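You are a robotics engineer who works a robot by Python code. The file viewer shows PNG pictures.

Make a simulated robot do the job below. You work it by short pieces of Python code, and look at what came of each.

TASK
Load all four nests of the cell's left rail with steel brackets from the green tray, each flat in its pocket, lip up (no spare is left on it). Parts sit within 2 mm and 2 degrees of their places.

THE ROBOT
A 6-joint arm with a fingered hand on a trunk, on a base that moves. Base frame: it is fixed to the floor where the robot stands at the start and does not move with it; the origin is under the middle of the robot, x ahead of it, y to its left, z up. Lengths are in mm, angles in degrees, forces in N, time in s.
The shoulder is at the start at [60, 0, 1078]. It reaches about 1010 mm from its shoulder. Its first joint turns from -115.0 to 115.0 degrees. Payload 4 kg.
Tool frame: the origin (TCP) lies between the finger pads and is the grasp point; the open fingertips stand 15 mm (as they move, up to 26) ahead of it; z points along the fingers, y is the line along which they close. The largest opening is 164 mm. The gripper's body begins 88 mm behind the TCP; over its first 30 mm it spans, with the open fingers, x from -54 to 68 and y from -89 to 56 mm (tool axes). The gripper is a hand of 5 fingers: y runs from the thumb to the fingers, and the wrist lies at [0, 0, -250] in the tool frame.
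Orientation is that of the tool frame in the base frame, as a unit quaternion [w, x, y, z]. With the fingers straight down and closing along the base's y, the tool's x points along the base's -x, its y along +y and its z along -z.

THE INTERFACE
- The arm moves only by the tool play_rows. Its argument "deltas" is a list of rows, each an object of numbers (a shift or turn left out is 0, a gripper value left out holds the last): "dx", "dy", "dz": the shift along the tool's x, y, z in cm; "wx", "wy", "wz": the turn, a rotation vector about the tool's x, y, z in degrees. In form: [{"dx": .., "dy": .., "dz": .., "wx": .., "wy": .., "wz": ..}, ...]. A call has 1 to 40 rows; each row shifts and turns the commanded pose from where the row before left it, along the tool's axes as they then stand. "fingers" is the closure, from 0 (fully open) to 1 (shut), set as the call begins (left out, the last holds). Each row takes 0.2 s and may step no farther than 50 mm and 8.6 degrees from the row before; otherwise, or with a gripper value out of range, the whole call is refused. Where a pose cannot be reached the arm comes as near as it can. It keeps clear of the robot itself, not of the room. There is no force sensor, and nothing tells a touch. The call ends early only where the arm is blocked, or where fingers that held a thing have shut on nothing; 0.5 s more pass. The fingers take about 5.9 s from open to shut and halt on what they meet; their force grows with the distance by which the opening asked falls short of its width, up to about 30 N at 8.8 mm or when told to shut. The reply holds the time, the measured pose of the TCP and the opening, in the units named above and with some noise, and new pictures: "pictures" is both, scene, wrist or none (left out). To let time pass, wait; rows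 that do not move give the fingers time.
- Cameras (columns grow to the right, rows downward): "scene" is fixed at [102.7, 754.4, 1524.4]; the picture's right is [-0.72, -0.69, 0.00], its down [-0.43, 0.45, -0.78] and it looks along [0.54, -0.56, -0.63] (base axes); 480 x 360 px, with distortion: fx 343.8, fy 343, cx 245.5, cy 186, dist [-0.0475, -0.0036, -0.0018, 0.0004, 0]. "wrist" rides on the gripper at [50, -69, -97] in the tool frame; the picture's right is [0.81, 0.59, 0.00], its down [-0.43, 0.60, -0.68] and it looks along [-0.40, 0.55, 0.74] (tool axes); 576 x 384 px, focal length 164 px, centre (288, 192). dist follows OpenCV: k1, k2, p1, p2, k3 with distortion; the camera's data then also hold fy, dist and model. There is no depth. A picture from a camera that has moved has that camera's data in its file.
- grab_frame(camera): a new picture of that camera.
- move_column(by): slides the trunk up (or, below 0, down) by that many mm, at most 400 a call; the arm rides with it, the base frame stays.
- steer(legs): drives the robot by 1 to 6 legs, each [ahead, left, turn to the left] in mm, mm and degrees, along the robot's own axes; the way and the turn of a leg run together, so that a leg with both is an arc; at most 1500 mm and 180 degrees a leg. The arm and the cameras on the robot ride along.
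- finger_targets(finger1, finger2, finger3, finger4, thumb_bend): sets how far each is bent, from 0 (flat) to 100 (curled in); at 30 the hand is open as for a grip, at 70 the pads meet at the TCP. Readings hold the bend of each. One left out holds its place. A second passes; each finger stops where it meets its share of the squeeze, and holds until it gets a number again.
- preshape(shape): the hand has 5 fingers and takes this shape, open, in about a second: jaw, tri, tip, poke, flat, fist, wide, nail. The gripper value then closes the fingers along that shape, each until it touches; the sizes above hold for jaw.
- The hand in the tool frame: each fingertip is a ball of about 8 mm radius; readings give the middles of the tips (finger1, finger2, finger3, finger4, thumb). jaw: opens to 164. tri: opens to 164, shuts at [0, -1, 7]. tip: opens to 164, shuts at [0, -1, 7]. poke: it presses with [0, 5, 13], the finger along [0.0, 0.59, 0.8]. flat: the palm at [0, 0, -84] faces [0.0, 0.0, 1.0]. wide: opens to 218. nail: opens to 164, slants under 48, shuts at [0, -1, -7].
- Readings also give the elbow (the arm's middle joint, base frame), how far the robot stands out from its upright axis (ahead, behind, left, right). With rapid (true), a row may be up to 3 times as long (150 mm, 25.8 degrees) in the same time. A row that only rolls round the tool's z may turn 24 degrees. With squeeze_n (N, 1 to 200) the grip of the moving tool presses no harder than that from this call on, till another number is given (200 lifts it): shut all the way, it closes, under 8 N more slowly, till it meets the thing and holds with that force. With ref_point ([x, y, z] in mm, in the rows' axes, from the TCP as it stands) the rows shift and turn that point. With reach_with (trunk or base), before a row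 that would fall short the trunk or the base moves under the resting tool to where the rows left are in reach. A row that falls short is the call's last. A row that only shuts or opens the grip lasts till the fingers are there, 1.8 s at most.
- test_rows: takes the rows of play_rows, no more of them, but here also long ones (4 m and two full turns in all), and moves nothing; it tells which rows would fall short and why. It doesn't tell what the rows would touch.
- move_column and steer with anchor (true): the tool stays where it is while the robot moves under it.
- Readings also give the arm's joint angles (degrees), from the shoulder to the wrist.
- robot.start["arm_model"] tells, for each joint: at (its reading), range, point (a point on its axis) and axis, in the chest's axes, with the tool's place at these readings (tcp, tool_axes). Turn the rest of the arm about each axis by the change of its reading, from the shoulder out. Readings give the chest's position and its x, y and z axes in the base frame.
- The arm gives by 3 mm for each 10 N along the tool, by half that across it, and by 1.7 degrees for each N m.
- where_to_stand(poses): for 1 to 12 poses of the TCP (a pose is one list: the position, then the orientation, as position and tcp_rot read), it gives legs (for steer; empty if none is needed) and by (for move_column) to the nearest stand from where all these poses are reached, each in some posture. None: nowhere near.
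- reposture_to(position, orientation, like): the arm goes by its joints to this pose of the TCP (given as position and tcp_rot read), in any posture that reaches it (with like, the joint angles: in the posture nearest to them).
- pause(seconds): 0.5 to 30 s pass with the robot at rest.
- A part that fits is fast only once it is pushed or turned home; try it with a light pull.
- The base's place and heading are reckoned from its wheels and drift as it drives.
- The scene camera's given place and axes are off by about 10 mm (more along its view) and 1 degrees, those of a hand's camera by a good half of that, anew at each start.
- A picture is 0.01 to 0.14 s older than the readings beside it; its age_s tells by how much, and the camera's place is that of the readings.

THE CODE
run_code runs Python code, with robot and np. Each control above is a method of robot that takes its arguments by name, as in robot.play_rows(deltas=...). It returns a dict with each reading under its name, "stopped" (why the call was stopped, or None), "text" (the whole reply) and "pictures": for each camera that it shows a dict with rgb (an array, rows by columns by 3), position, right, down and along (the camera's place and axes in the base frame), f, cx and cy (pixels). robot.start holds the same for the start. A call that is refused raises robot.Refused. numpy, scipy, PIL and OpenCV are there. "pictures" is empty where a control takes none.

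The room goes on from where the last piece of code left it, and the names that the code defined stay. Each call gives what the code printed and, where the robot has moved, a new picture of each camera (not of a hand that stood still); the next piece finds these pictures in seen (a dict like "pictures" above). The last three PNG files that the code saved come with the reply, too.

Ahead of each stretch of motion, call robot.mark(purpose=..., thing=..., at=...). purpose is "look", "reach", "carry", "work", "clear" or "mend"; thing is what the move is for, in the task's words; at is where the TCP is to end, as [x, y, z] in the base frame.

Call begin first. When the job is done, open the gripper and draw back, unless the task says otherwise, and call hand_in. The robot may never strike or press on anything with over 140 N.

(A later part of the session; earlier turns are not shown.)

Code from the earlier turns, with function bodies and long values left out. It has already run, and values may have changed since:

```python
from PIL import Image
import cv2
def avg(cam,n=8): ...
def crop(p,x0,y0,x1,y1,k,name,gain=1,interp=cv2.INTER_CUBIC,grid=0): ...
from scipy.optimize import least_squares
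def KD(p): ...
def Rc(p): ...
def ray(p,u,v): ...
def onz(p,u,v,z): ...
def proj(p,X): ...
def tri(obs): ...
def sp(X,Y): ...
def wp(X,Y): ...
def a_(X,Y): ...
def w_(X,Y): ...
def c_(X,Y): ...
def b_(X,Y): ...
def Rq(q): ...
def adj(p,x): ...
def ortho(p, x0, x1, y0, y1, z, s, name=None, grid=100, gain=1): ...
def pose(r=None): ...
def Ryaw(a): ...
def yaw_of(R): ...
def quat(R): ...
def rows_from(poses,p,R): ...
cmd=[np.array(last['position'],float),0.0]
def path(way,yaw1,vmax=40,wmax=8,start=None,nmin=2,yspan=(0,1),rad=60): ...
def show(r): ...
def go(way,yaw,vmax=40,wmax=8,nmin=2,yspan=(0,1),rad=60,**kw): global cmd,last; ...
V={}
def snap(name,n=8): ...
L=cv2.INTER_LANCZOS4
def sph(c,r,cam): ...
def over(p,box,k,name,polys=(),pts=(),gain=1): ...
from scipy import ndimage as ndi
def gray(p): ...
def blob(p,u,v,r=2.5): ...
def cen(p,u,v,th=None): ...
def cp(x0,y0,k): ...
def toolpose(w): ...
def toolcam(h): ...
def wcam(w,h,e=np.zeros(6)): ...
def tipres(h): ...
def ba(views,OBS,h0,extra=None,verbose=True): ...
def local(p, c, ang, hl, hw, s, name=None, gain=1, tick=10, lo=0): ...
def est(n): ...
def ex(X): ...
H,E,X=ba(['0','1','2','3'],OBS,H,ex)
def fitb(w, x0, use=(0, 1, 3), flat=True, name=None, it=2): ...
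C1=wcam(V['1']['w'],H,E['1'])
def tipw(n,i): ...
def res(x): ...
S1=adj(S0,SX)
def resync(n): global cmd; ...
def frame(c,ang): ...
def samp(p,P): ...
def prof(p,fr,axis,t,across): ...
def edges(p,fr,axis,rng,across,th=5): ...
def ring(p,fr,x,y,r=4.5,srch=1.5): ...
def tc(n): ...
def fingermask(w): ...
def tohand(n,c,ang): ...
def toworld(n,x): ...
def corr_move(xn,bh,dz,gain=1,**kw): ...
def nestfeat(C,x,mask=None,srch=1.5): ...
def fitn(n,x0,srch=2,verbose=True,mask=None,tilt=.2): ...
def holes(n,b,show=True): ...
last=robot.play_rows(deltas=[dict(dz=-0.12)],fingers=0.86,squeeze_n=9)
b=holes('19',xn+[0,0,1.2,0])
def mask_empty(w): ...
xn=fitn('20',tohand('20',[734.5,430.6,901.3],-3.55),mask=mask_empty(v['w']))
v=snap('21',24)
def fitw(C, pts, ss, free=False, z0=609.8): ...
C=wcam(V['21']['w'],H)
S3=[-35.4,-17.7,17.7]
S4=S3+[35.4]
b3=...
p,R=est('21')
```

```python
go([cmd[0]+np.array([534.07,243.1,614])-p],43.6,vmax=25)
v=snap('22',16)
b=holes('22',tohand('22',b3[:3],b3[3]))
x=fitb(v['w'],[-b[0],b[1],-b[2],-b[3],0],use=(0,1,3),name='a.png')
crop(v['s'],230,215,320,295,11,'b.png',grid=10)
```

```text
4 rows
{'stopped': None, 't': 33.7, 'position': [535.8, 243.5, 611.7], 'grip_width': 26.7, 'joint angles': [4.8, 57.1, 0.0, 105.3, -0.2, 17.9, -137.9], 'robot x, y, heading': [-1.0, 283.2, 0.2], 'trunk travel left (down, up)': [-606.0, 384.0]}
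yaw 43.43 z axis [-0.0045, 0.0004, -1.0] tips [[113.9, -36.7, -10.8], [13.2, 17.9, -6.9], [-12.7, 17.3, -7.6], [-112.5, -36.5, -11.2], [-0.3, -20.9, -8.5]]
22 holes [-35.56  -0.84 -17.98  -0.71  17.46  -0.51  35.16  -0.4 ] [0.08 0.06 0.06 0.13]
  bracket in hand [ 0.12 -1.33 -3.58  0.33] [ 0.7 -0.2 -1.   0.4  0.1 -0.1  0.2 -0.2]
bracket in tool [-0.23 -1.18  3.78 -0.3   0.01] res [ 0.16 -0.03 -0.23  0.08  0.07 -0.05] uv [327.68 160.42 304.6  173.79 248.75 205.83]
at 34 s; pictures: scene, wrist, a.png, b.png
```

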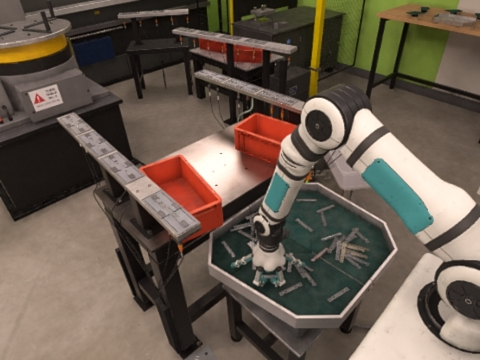

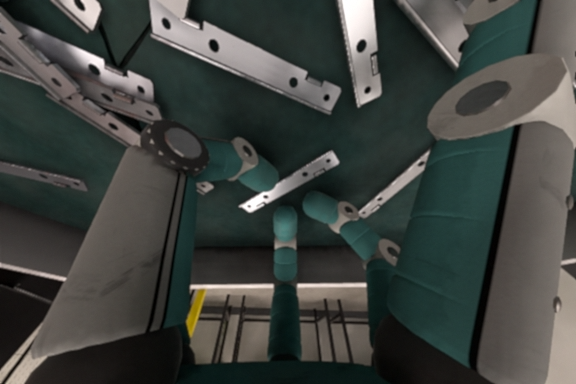

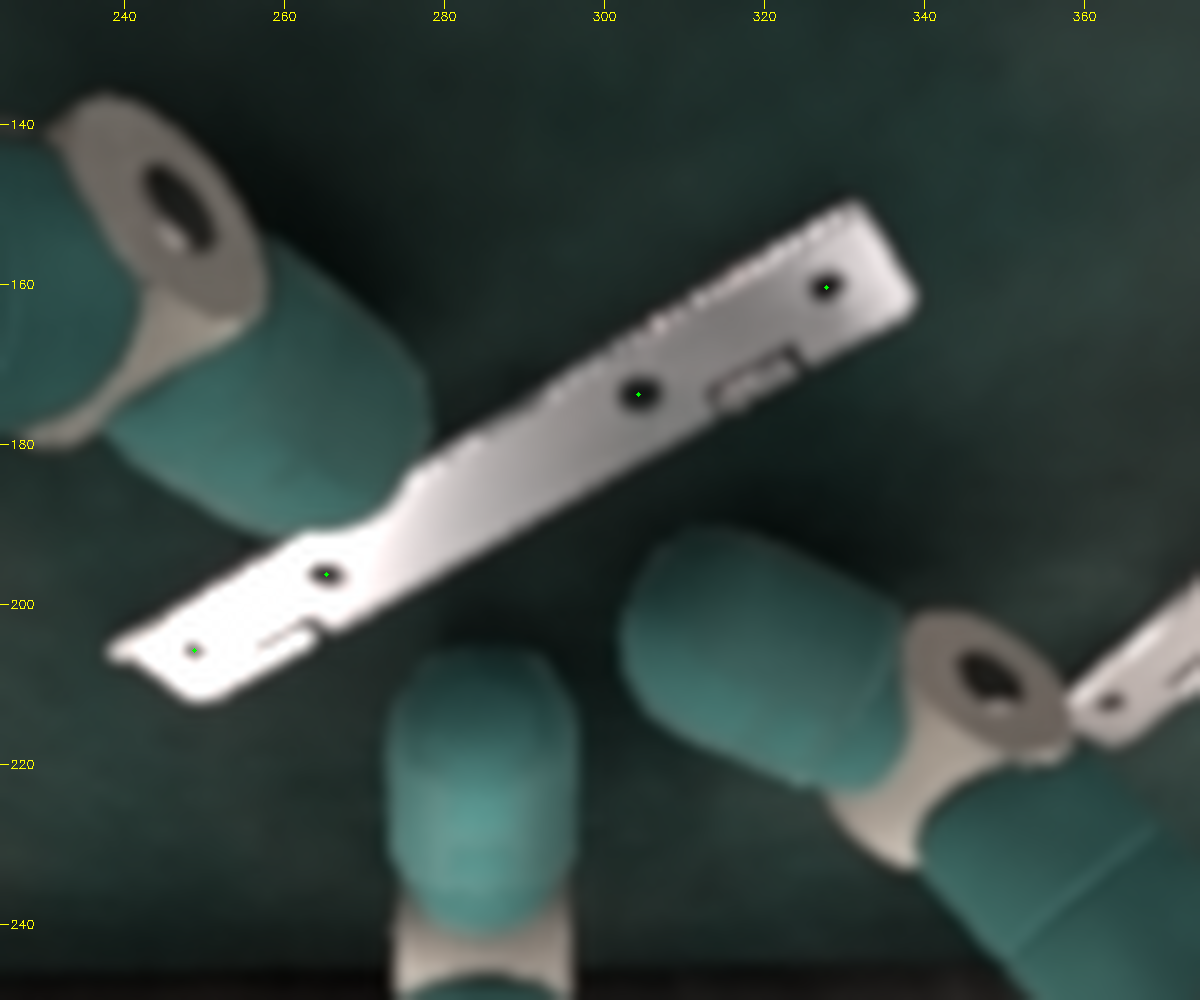

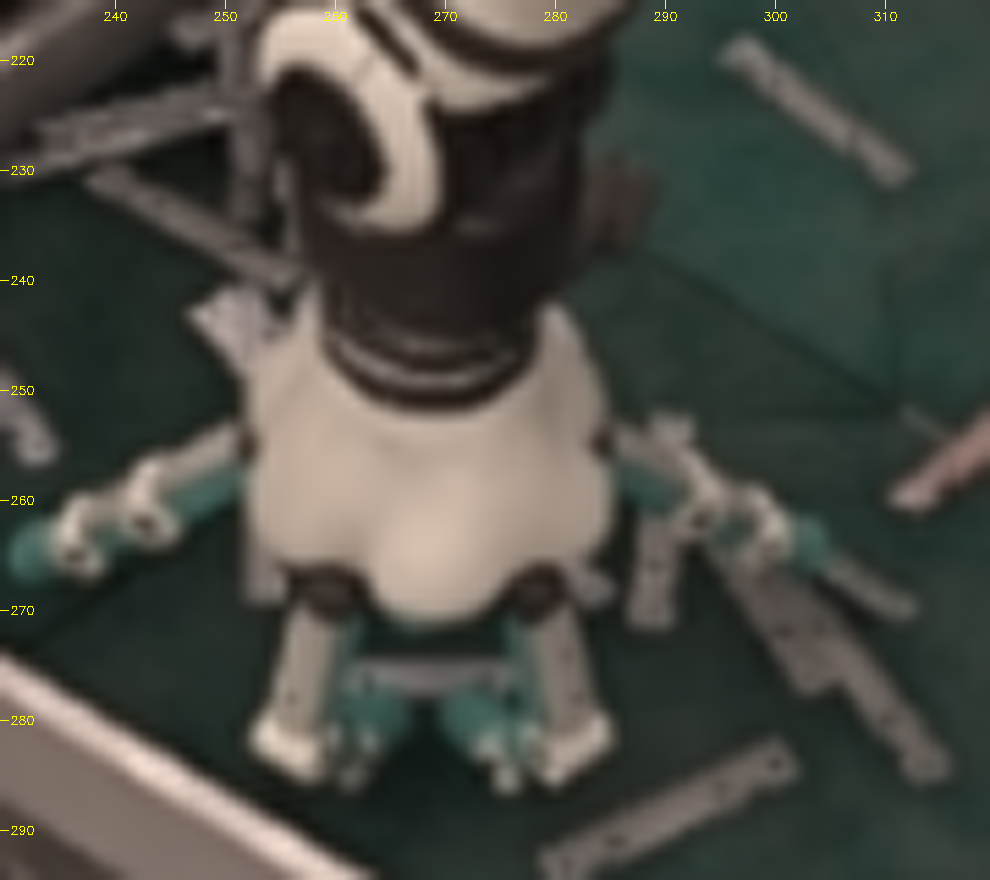

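```python
def grasp(n,b,press=1.3):
    global last
    go([cmd[0]+[0,0,b[2]-1.55-press]],cmd[1],vmax=4,pictures='none')
    snap(n+'a',10);b=holes(n+'a',[b[0],b[1],1.5,b[3]])
    if b[2]<1.05: print('not down');return b,False
    last=robot.play_rows(deltas=[{}],fingers=1,squeeze_n=5);show(last)
    snap(n+'b',10);b=holes(n+'b',[b[0],-1.8,1.4,b[3]])
    if not 10<last['grip_width']<14: return b,False
    return b,True
b,ok=grasp('23',b)
if ok:
    robot.mark(purpose='carry',thing='second steel bracket to the second nest of the left rail',at=[1015,415,905])
    go([cmd[0]+[0,0,36]],cmd[1],vmax=8);v=snap('24',16);b=holes('24',b+[0,0,-.7,0]);print(last['bend'])
    crop(v['w'],225,125,375,250,8,'a.png',grid=20,interp=L)
```

```text
2 rows
{'stopped': None, 't': 34.6, 'position': [535.0, 244.9, 607.7], 'grip_width': 26.8, 'joint angles': [4.7, 57.9, 0.0, 104.6, -0.1, 17.7, -138.0], 'robot x, y, heading': [-1.0, 283.2, 0.2], 'trunk travel left (down, up)': [-606.0, 384.0]}
yaw 43.43 z axis [-0.0045, 0.0004, -1.0] tips [[113.9, -36.7, -10.8], [13.6, 17.4, -7.2], [-12.3, 16.7, -7.5], [-112.5, -36.5, -11.2], [-0.3, -20.9, -8.5]]
23a holes [-36.47  -0.   -18.82  -0.02  16.82  -0.01  34.52   0.04] [0.1  0.06 0.04 0.13]
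  bracket in hand [-1.02 -1.52  1.76  0.35] [ 0.5 -0.5 -0.8  0.7  0.6 -0.2 -0.1 -0.2]
{'stopped': None, 't': 37.5, 'position': [537.5, 245.1, 608.1], 'grip_width': 11.1, 'joint angles': [4.7, 57.8, 0.0, 104.7, -0.3, 17.4, -137.7], 'robot x, y, heading': [-1.0, 283.1, 0.2], 'trunk travel left (down, up)': [-606.0, 384.0]}
yaw 43.54 z axis [-0.003, -0.0033, -1.0] tips [[109.8, -35.1, -8.0], [6.9, 11.0, -6.7], [-7.5, 11.0, -8.2], [-107.0, -35.4, -5.8], [0.3, -13.2, -8.4]]
23b holes [-35.35   0.3  -17.77   0.23  17.61   0.4   35.1    0.42] [0.07 0.09 0.35 0.09]
  bracket in hand [-0.93 -1.17  0.96  0.46] [-0.1 -0.5  0.2  1.   0.2 -0.2 -0.1 -0.2]
8 rows
{'stopped': None, 't': 39.4, 'position': [535.9, 244.6, 642.4], 'grip_width': 11.0, 'joint angles': [4.7, 52.6, 0.0, 107.8, -0.4, 19.6, -137.6], 'robot x, y, heading': [-1.0, 283.2, 0.2], 'trunk travel left (down, up)': [-606.0, 384.0]}
yaw 43.54 z axis [-0.0022, -0.0052, -1.0] tips [[93.2, -29.9, 3.0], [6.9, 11.0, -6.7], [-7.5, 11.0, -8.2], [-102.3, -32.5, -2.2], [0.3, -13.2, -8.4]]
24 holes [-35.26   0.46 -17.47   0.23  18.27   0.25  35.95   0.18] [0.08 0.1  0.39 0.07]
  bracket in hand [-0.85 -1.23  0.77  0.25] [-0.4 -0.6  0.8  1.2  0.2 -0.2 -0.2 -0.2]
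[23.0, 73.0, 73.0, 15.0, 62.0]
at 39 s; pictures: scene, wrist, a.png
```

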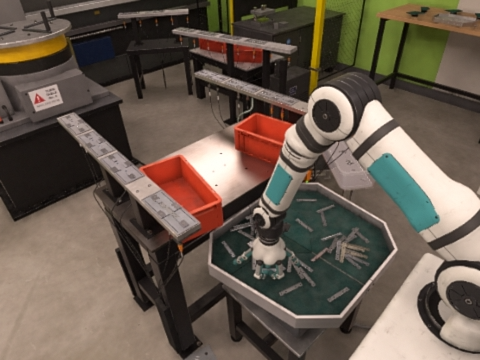

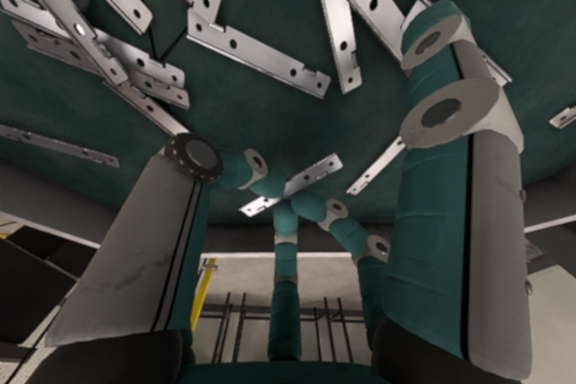

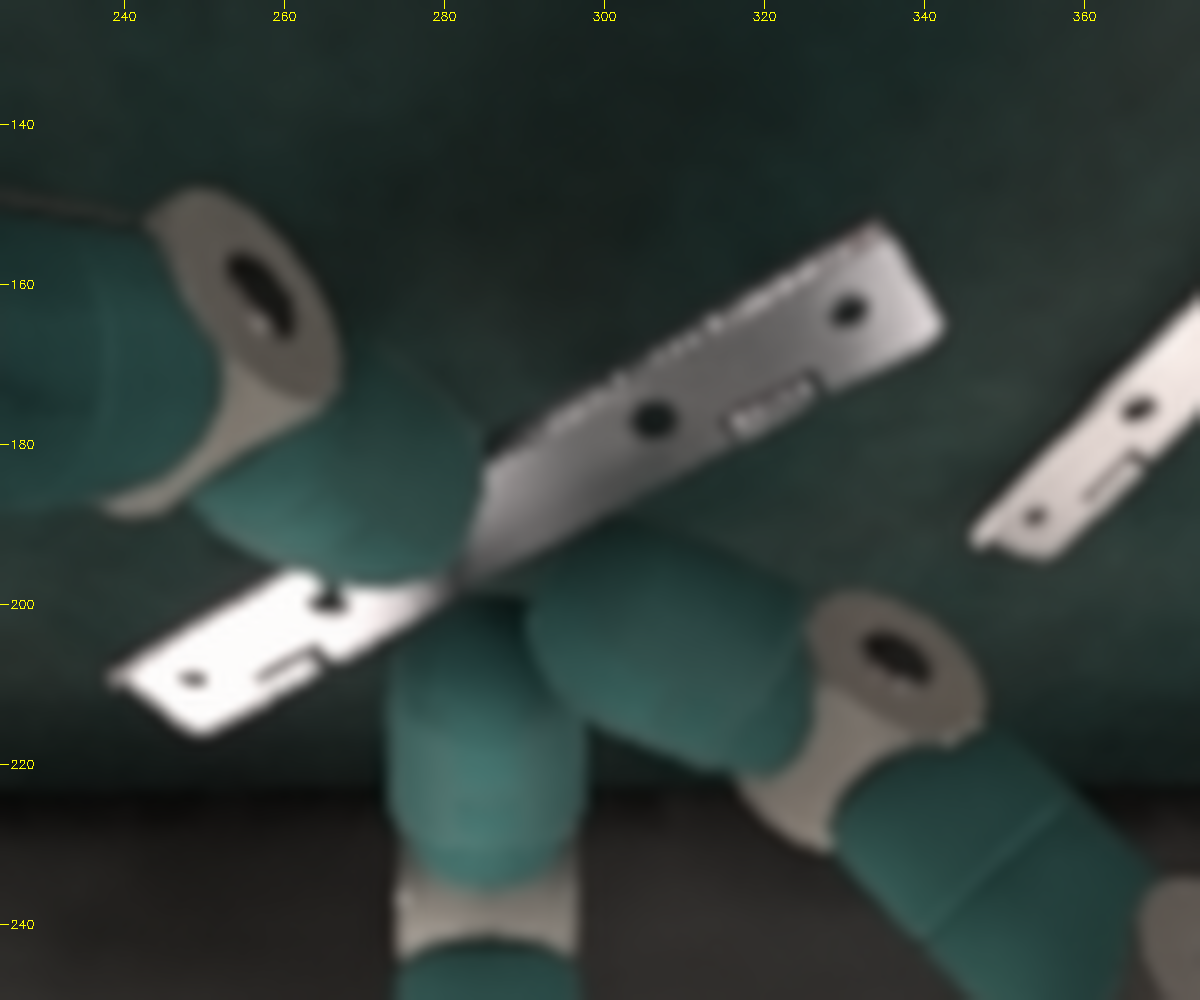

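```python
last=robot.finger_targets(finger1=0,finger4=0);print(last['bend'],last['fingertips'])
go([[530,255,760],[505,330,990]],43.6,pictures='none');print(last['bend'])
v=snap('25',16);b=holes('25',b)
Image.fromarray(np.vstack([local(tc(n),bb[:3],bb[3],50,10,.07,tick=5) for n,bb in(('23a',[-1.02,-1.52,1.76,.35]),('23b',[-.93,-1.17,.96,.46]),('24',[-.85,-1.23,.77,.25]),('25',b))])).save('a.png')
ortho(wcam(v['w'],H),-600,1600,200,2000,0,2,'b.png',200)
C=wcam(V['20']['w'],H);c7=cp(200,90,7)
print([onz(C,*c7(*q),8) for q in[(897,632),(962,593),(1012,662)]])
print(robot.test_rows(deltas=[{}])['text'])
```

```text
[19.0, 73.0, 73.0, 16.0, 61.0] [[97.8, -31.5, 0.9], [6.9, 11.0, -6.7], [-8.4, 11.1, -8.0], [-100.5, -32.0, -0.5], [0.5, -14.7, -6.3]]
13 rows
{'stopped': None, 't': 43.3, 'position': [506.9, 331.2, 989.6], 'grip_width': 86.0, 'joint angles': [-6.1, 7.6, 0.0, 114.6, -0.2, 57.8, -127.1], 'robot x, y, heading': [-1.0, 283.2, 0.2], 'trunk travel left (down, up)': [-606.0, 384.0]}
yaw 43.54 z axis [-0.0022, -0.0052, -1.0] tips [[99.0, -32.2, -1.0], [7.2, 10.1, -6.7], [-7.3, 11.2, -8.2], [-99.0, -32.6, 0.8], [0.5, -14.7, -6.3]]
[18.0, 73.0, 73.0, 17.0, 61.0]
25 holes [-35.31  -1.5  -18.15  -1.36  17.71  -0.69  34.9   -0.81] [0.29 0.3  0.45 0.1 ]
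  bracket in hand [-0.78 -1.97  0.15  0.82] [ 0.7 -0.5 -2.   1.3  0.2 -0.8  0.1 -0.1]
[array([ 927.66, 1185.08,    8.  ]), array([ 845.04, 1183.03,    8.  ]), array([ 846.97, 1307.7 ,    8.  ])]
every row is in reach
fingertips at the last pose, as now bent (base frame): [[457.0, 238.0, 990.0], [494.0, 332.0, 996.0], [504.0, 342.0, 997.0], [600.0, 374.0, 988.0], [516.0, 319.0, 996.0]]
at 43 s; pictures: scene, wrist, a.png, b.png
```

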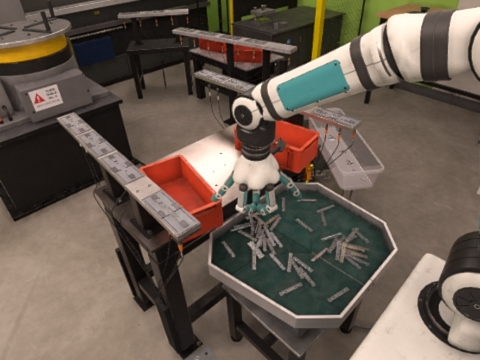

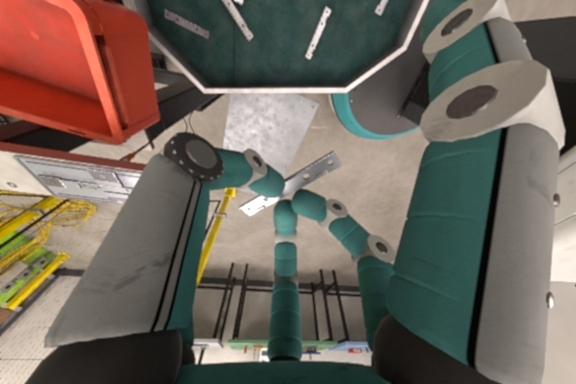

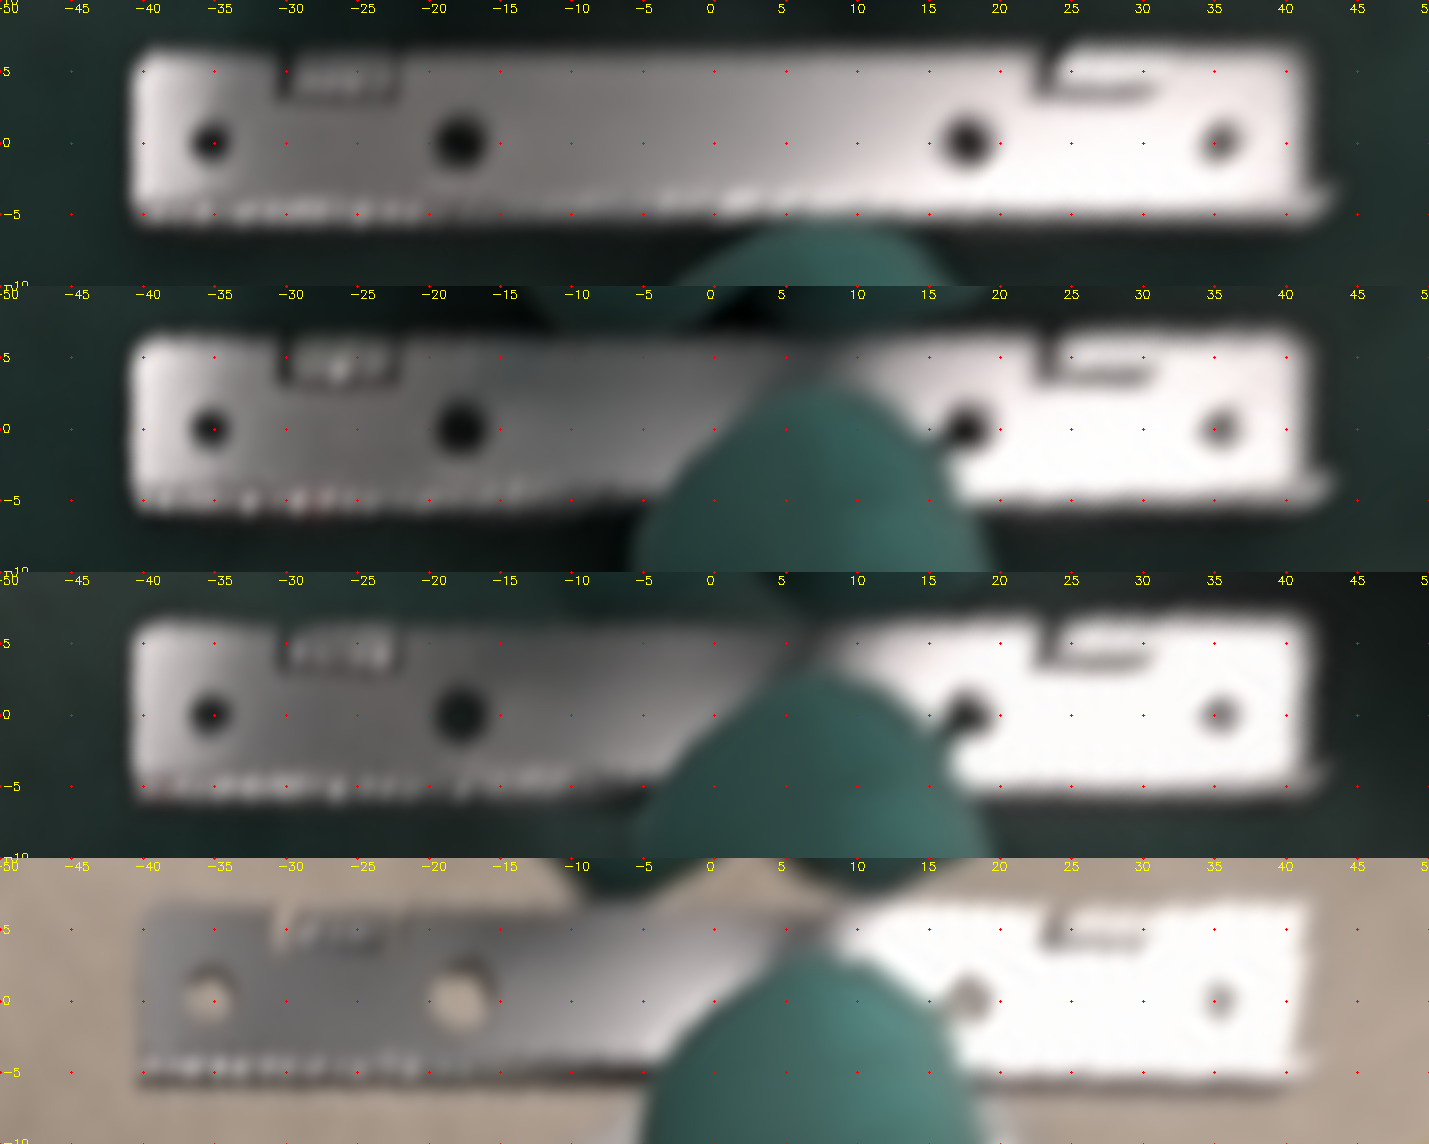

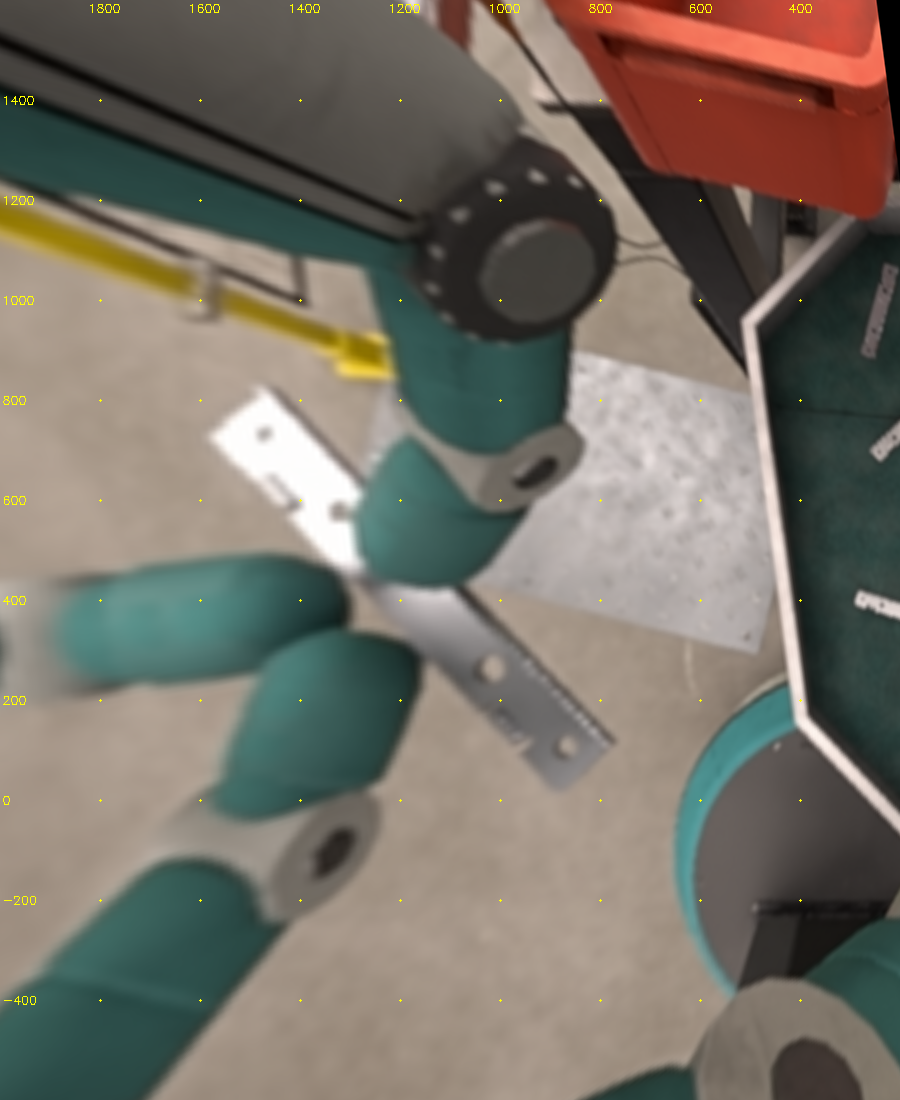

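```python
crop(V['25']['s'],190,260,480,360,5,'a.png',grid=10,gain=1.6)
crop(V['25']['w'],100,0,460,180,4,'b.png',grid=20,gain=1.2)
for z in(0,): print(onz(S1,236,338,15),onz(S1,346,331,15))
for z in(400,450,500,550,580): print(z,onz(S1,302,356,z),onz(S1,222,286,z))
# chest corner seen at two stands
S_b=adj(S1,np.array([1.2,-281.2,0,0,0,0]))
print(tri([(S1,473,189.5),(S_b,428,254)]))
for z in (850,880,900): print(onz(S1,473,189.5,z),onz(S1,416,269,z))
```

```text
[697.02 266.94  15.  ] [ 352.26 -104.53   15.  ]
400 [344.88 288.16 400.  ] [733.86 283.22 400.  ]
450 [333.97 309.16 450.  ] [705.68 304.44 450.  ]
500 [323.06 330.16 500.  ] [677.5  325.66 500.  ]
550 [312.15 351.15 550.  ] [649.33 346.88 550.  ]
580 [305.61 363.75 580.  ] [632.42 359.61 580.  ]
(array([157.7 , -89.08, 979.13]), [1.1, 1.1])
[ 170.2  -289.51  850.  ] [173.97 123.09 850.  ]
[ 167.05 -242.91  880.  ] [170.65 151.4  880.  ]
[ 164.95 -211.84  900.  ] [168.43 170.27 900.  ]
at 43 s; pictures: a.png, b.png
```

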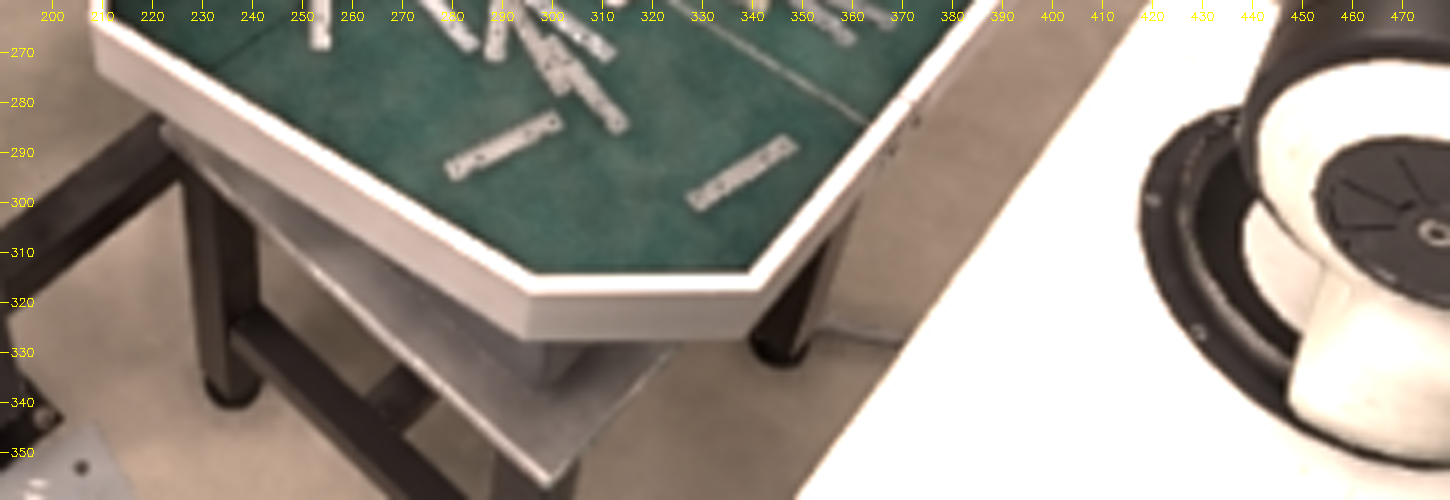

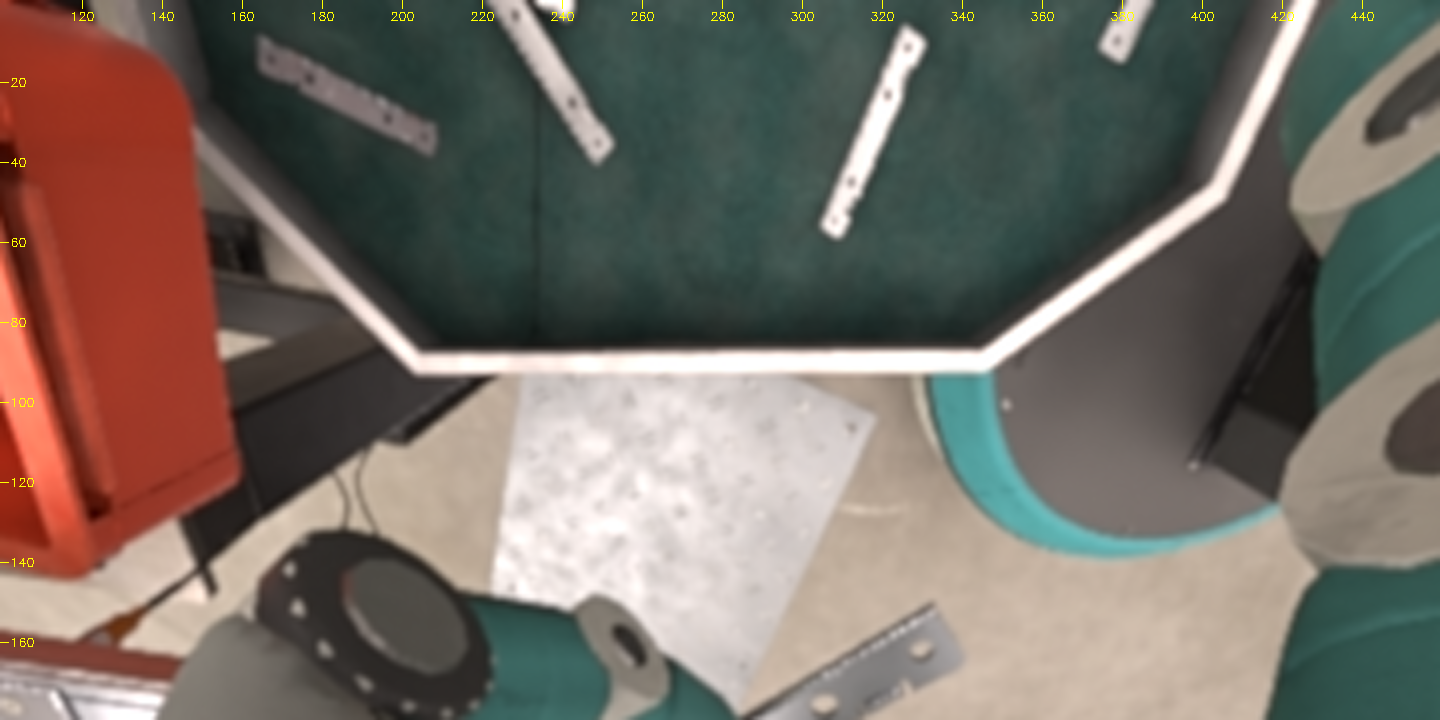

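```python
def leg(a,b):
    th=np.radians(b[2]-a[2]);h=np.radians(a[2]);d=np.array([[np.cos(h),np.sin(h)],[-np.sin(h),np.cos(h)]])@(np.array(b[:2],float)-a[:2])
    if abs(th)>1e-6: d=np.linalg.solve(np.array([[np.sin(th),-(1-np.cos(th))],[1-np.cos(th),np.sin(th)]])/th,d)
    return [float(d[0]),float(d[1]),float(b[2]-a[2])]
a=np.array(last['robot x, y, heading']);m=np.array([90,590,-28.]);e=np.array([400,690,-60.])
legs=[leg(a,m),leg(m,e)];print(legs)
last=robot.steer(legs=legs);print(last['text'])
v=snap('26',16);b=holes('26',b);resync('26')
local(tc('26'),b[:3],b[3],50,10,.07,'a.png',tick=5)
C=wcam(v['w'],H);ortho(C,600,1300,250,600,903,.6,'b.png',50)
```

```text
[[14.78198721296952, 322.92616753540796, -28.2], [155.54323016821496, 291.0460817921094, -32.0]]
t: 47.3
position: [685.6, 264.9, 991.6]
tcp_rot: [-0.001, 0.141, 0.99, 0.0]
grip_width: 86.0
shape: fingers
bend: [18.0, 73.0, 73.0, 17.0, 61.0]
fingertips: [[99.0, -32.2, -1.0], [7.2, 10.1, -6.7], [-7.3, 11.2, -8.2], [-99.0, -32.6, 0.8], [0.5, -14.7, -6.3]]
joint angles: [-6.0, 9.3, 0.0, 113.3, -0.1, 57.9, -127.2]
elbow: [479.2, 545.5, 1422.2]
trunk travel left (down, up): [-606.0, 384.0]
robot x, y, heading: [390.8, 679.2, -59.4]
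stands out: [610.0, 316.0, 308.0, 315.0]
chest position: [385.3, 683.3, 1079.3]
chest axes: [[0.5076, -0.8615, 0.0093], [0.8615, 0.5077, 0.0024], [-0.0068, 0.0068, 1.0]]
26 holes [-36.     1.08 -17.31   1.93  18.08   0.34  35.24  -0.04] [0.54 0.37 0.31 0.06]
  bracket in hand [-1.13 -1.45  0.39 -0.32] [-0.6  1.9  0.5 -5.8  1.3 -0.8 -0.2  0.3]
cmd [array([684.87, 265.47, 991.6 ]), np.float64(-16.193812410420147)]
at 47 s; pictures: scene, wrist, a.png, b.png
```

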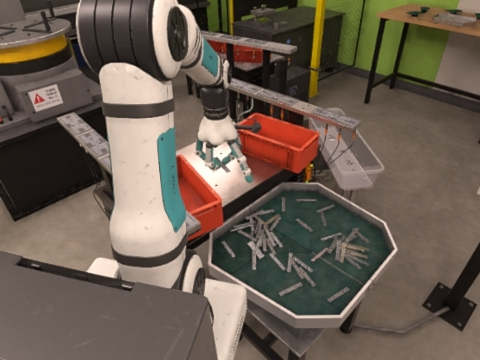

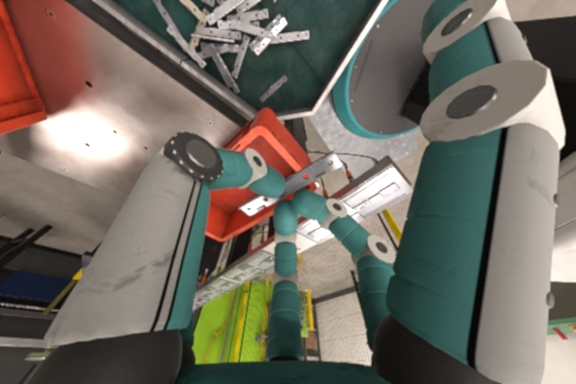

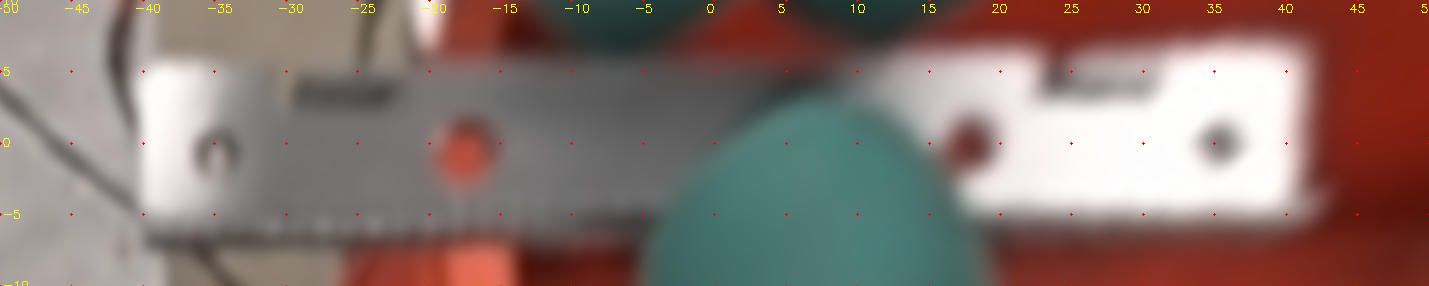

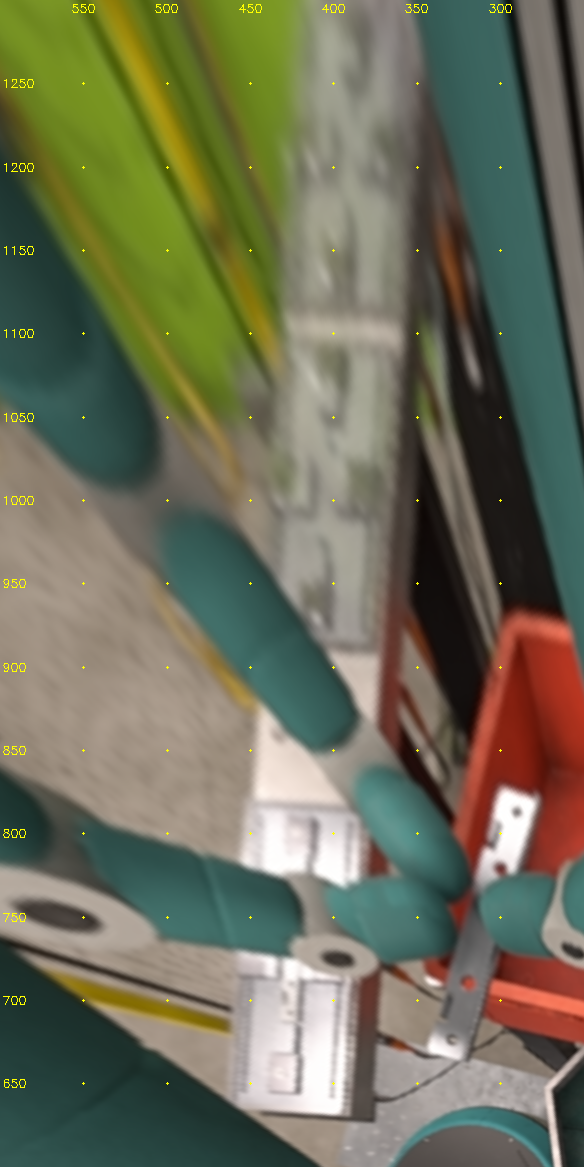

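```python
robot.mark(purpose='carry',thing='second steel bracket to the second nest of the left rail',at=[1006,405,906])
go([[960,395,975],[1006,405,930]],-4.0)
v=snap('27',24)
C=wcam(v['w'],H);local(C,[1005,403,902],-3.7,110,50,.15,'a.png',tick=10)
local(tc('27'),[-.8,-1.7,.3],0,50,10,.07,'b.png',tick=5)
```

```text
13 rows
{'stopped': None, 't': 50.4, 'position': [1009.1, 404.3, 930.3], 'grip_width': 86.0, 'joint angles': [-38.4, 40.3, 0.0, 76.7, 0.2, 63.7, -107.1], 'robot x, y, heading': [391.1, 679.7, -59.4], 'trunk travel left (down, up)': [-606.0, 384.0]}
yaw -4.13 z axis [-0.006, 0.0002, -1.0] tips [[99.0, -32.2, -1.0], [7.2, 10.1, -6.7], [-7.3, 11.2, -8.2], [-99.0, -32.6, 0.8], [0.5, -14.7, -6.3]]
at 50 s; pictures: scene, wrist, a.png, b.png
```

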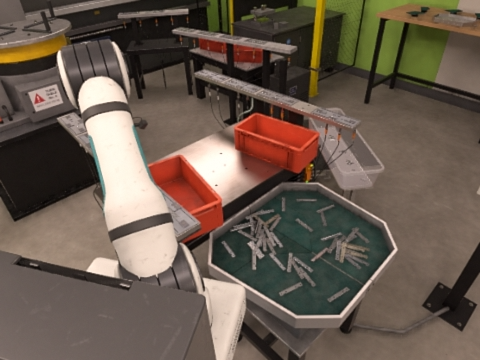

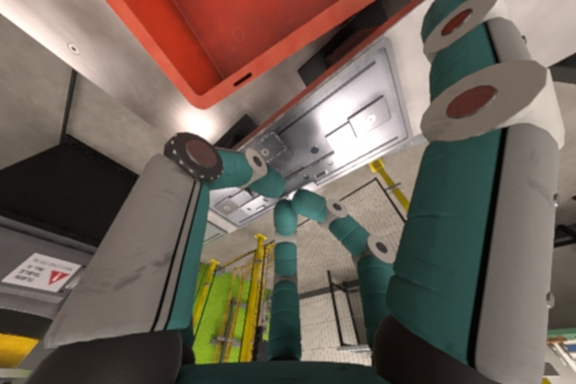

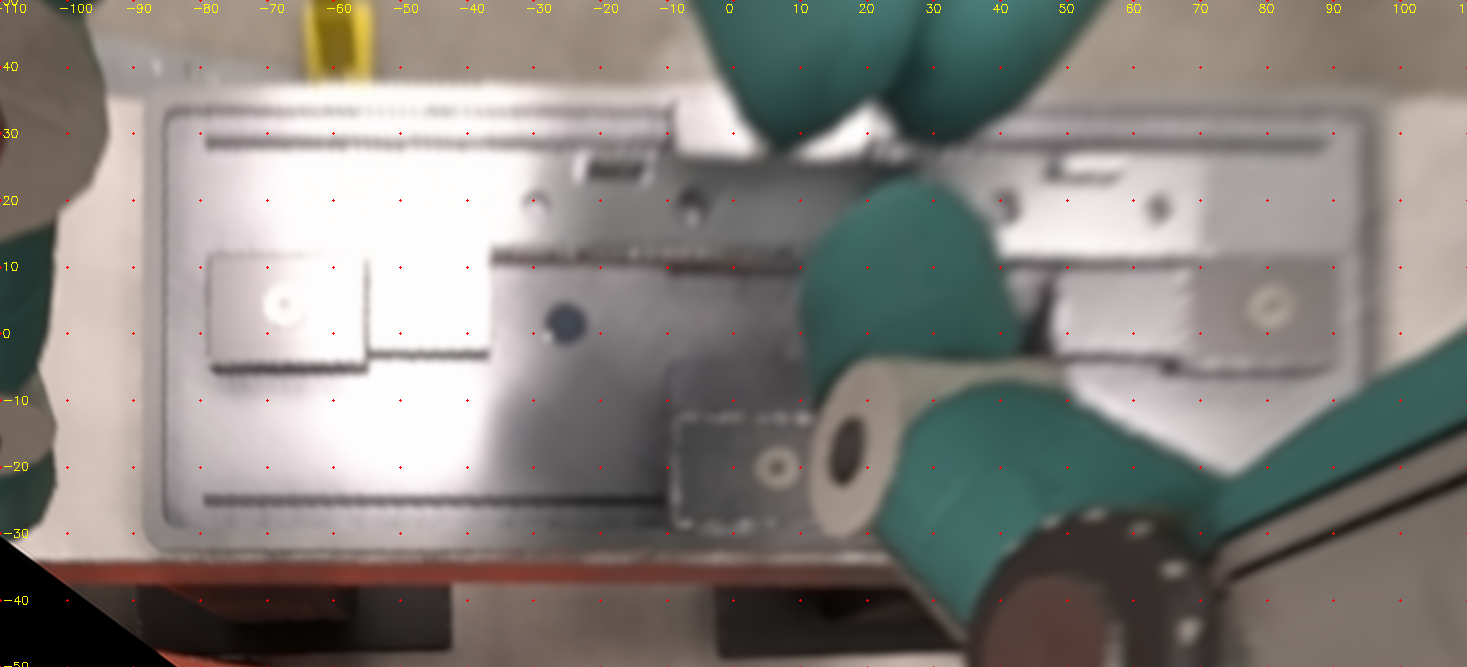

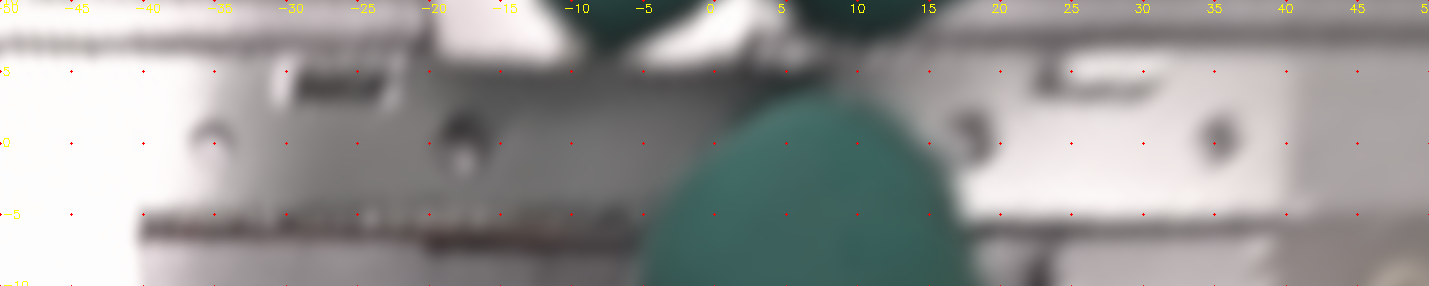

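```python
xn=fitn('27',tohand('27',[1009.8,404.5,901.8],-3.75));print(toworld('27',xn))
bh=np.array([-.65,-1.55,.2,.4])
assert abs(xn[2]+28)<4
corr_move(xn,bh,xn[2]+10,vmax=10)
v=snap('28',24)
xn=fitn('28',[bh[0],bh[1],-10,bh[3]]);b=holes('28',bh)
local(tc('28'),bh[:3],bh[3],55,14,.08,'a.png',tick=5)
```

```text
27 nest in hand [  2.35   0.79 -28.63   0.44  -0.02  -0.15] sd [0.14 0.12 0.18 0.12] ADsggggggggeee 
 res -0.3 0.8 -0.2 -0.1 0.6 0.9 0.0 -0.0 -0.1 -0.2 0.1 -0.3 -0.1 -0.3 -1.2 0.4 0.7 -0.1 -0.8
[1010.08  404.6   901.66   -3.67]
move [  3.15   2.13 -18.63] 0.035675060522468494
2 rows
{'stopped': None, 't': 51.9, 'position': [1013.7, 403.5, 909.1], 'grip_width': 86.0, 'joint angles': [-38.6, 42.4, 0.0, 76.4, 0.3, 61.8, -106.9], 'robot x, y, heading': [391.1, 679.7, -59.4], 'trunk travel left (down, up)': [-606.0, 384.0]}
yaw -4.13 z axis [-0.006, 0.0002, -1.0] tips [[99.0, -32.2, -1.0], [7.2, 10.1, -6.7], [-7.3, 11.2, -8.2], [-99.0, -32.6, 0.8], [0.5, -14.7, -6.3]]
28 nest in hand [ 0.5  -1.47 -8.43  1.27  0.01  0.01] sd [0.22 0.29 0.4  0.23] Dgggge 
 res -0.2 1.1 0.5 0.5 -0.3 -6.0 0.1 0.0 0.0
28 holes [-35.32   0.01 -17.99  -0.26  17.97   0.09  35.11  -0.18] [0.15 0.17 0.39 0.13]
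  bracket in hand [-0.58 -1.37 -0.21  0.26] [ 0.5 -0.6 -0.9  2.7  0.6 -1.   0.1 -0.2]
at 52 s; pictures: scene, wrist, a.png
```

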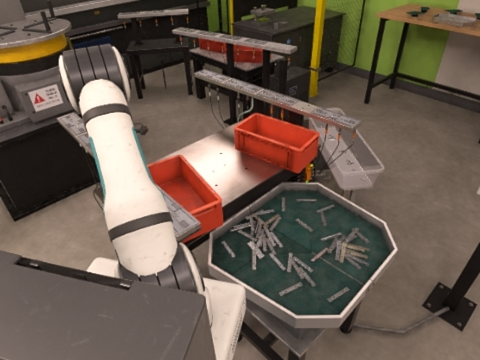

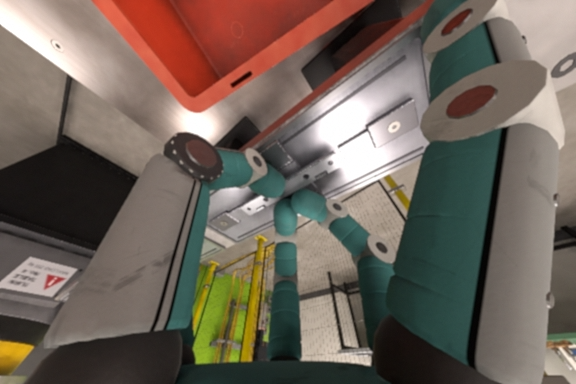

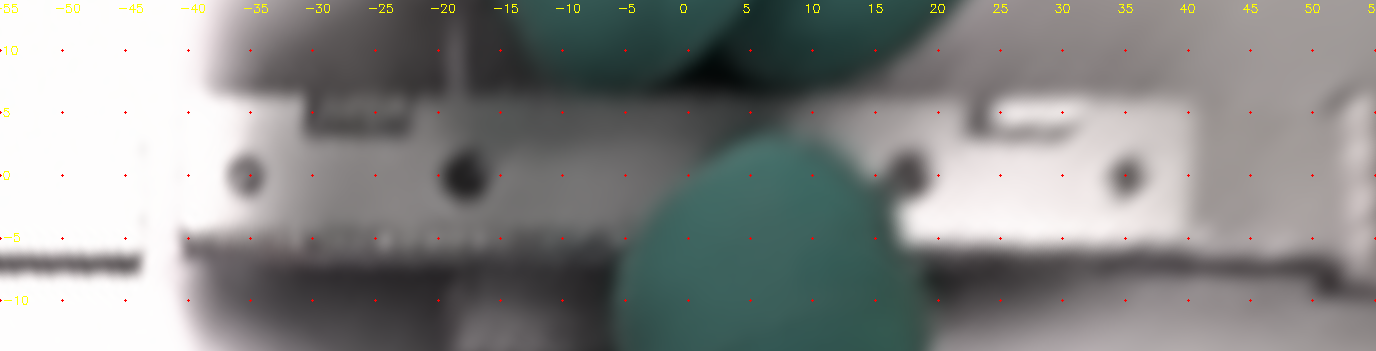

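```python
print(last['text'])
N2=[1010.08,404.6,901.66];print(tohand('28',N2,-3.67))
xn=fitn('28',tohand('28',N2,-3.67),srch=2.5);print(toworld('28',xn))
local(tc('28'),xn[:3],xn[3],110,45,.15,'a.png',tick=10)
print(V['27']['r']['text'])
```

```text
t: 51.9
position: [1013.7, 403.5, 909.1]
tcp_rot: [-0.003, 0.036, 0.999, 0.0]
grip_width: 86.0
shape: fingers
bend: [18.0, 73.0, 73.0, 17.0, 61.0]
fingertips: [[99.0, -32.2, -1.0], [7.2, 10.1, -6.7], [-7.3, 11.2, -8.2], [-99.0, -32.6, 0.8], [0.5, -14.7, -6.3]]
joint angles: [-38.6, 42.4, 0.0, 76.4, 0.3, 61.8, -106.9]
elbow: [674.0, 528.7, 1313.9]
joints allow a turn about the tool's z of: [270.0, -60.0]
trunk travel left (down, up): [-606.0, 384.0]
robot x, y, heading: [391.1, 679.7, -59.4]
stands out: [646.0, 315.0, 474.0, 315.0]
chest position: [388.0, 684.2, 1080.0]
chest axes: [[0.5079, -0.8614, 0.0084], [0.8614, 0.508, 0.0007], [-0.0049, 0.0069, 1.0]]
[-2.58  0.4  -7.9   0.48]
28 nest in hand [ 0.01  1.07 -7.9   0.85  0.21  0.39] sd [0.24 0.2  0.35 0.13] Dggggggggggggee 
 res -2.3 0.0 -0.6 0.8 0.2 -0.4 -0.8 0.3 1.1 0.2 -1.9 -0.1 0.9 -0.2 0.5 0.4 1.1 2.0
[1012.71  405.08  901.66   -3.3 ]
t: 50.4
position: [1009.1, 404.3, 930.3]
tcp_rot: [-0.003, 0.036, 0.999, 0.0]
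grip_width: 86.0
shape: fingers
bend: [18.0, 73.0, 73.0, 17.0, 61.0]
fingertips: [[99.0, -32.2, -1.0], [7.2, 10.1, -6.7], [-7.3, 11.2, -8.2], [-99.0, -32.6, 0.8], [0.5, -14.7, -6.3]]
joint angles: [-38.4, 40.3, 0.0, 76.7, 0.2, 63.7, -107.1]
elbow: [665.4, 532.7, 1322.2]
joints allow a turn about the tool's z of: [280.0, -60.0]
trunk travel left (down, up): [-606.0, 384.0]
robot x, y, heading: [391.1, 679.7, -59.4]
stands out: [643.0, 315.0, 469.0, 315.0]
chest position: [387.9, 684.3, 1080.0]
chest axes: [[0.508, -0.8613, 0.0085], [0.8614, 0.508, 0.0008], [-0.005, 0.0069, 1.0]]
at 52 s; pictures: a.png
```

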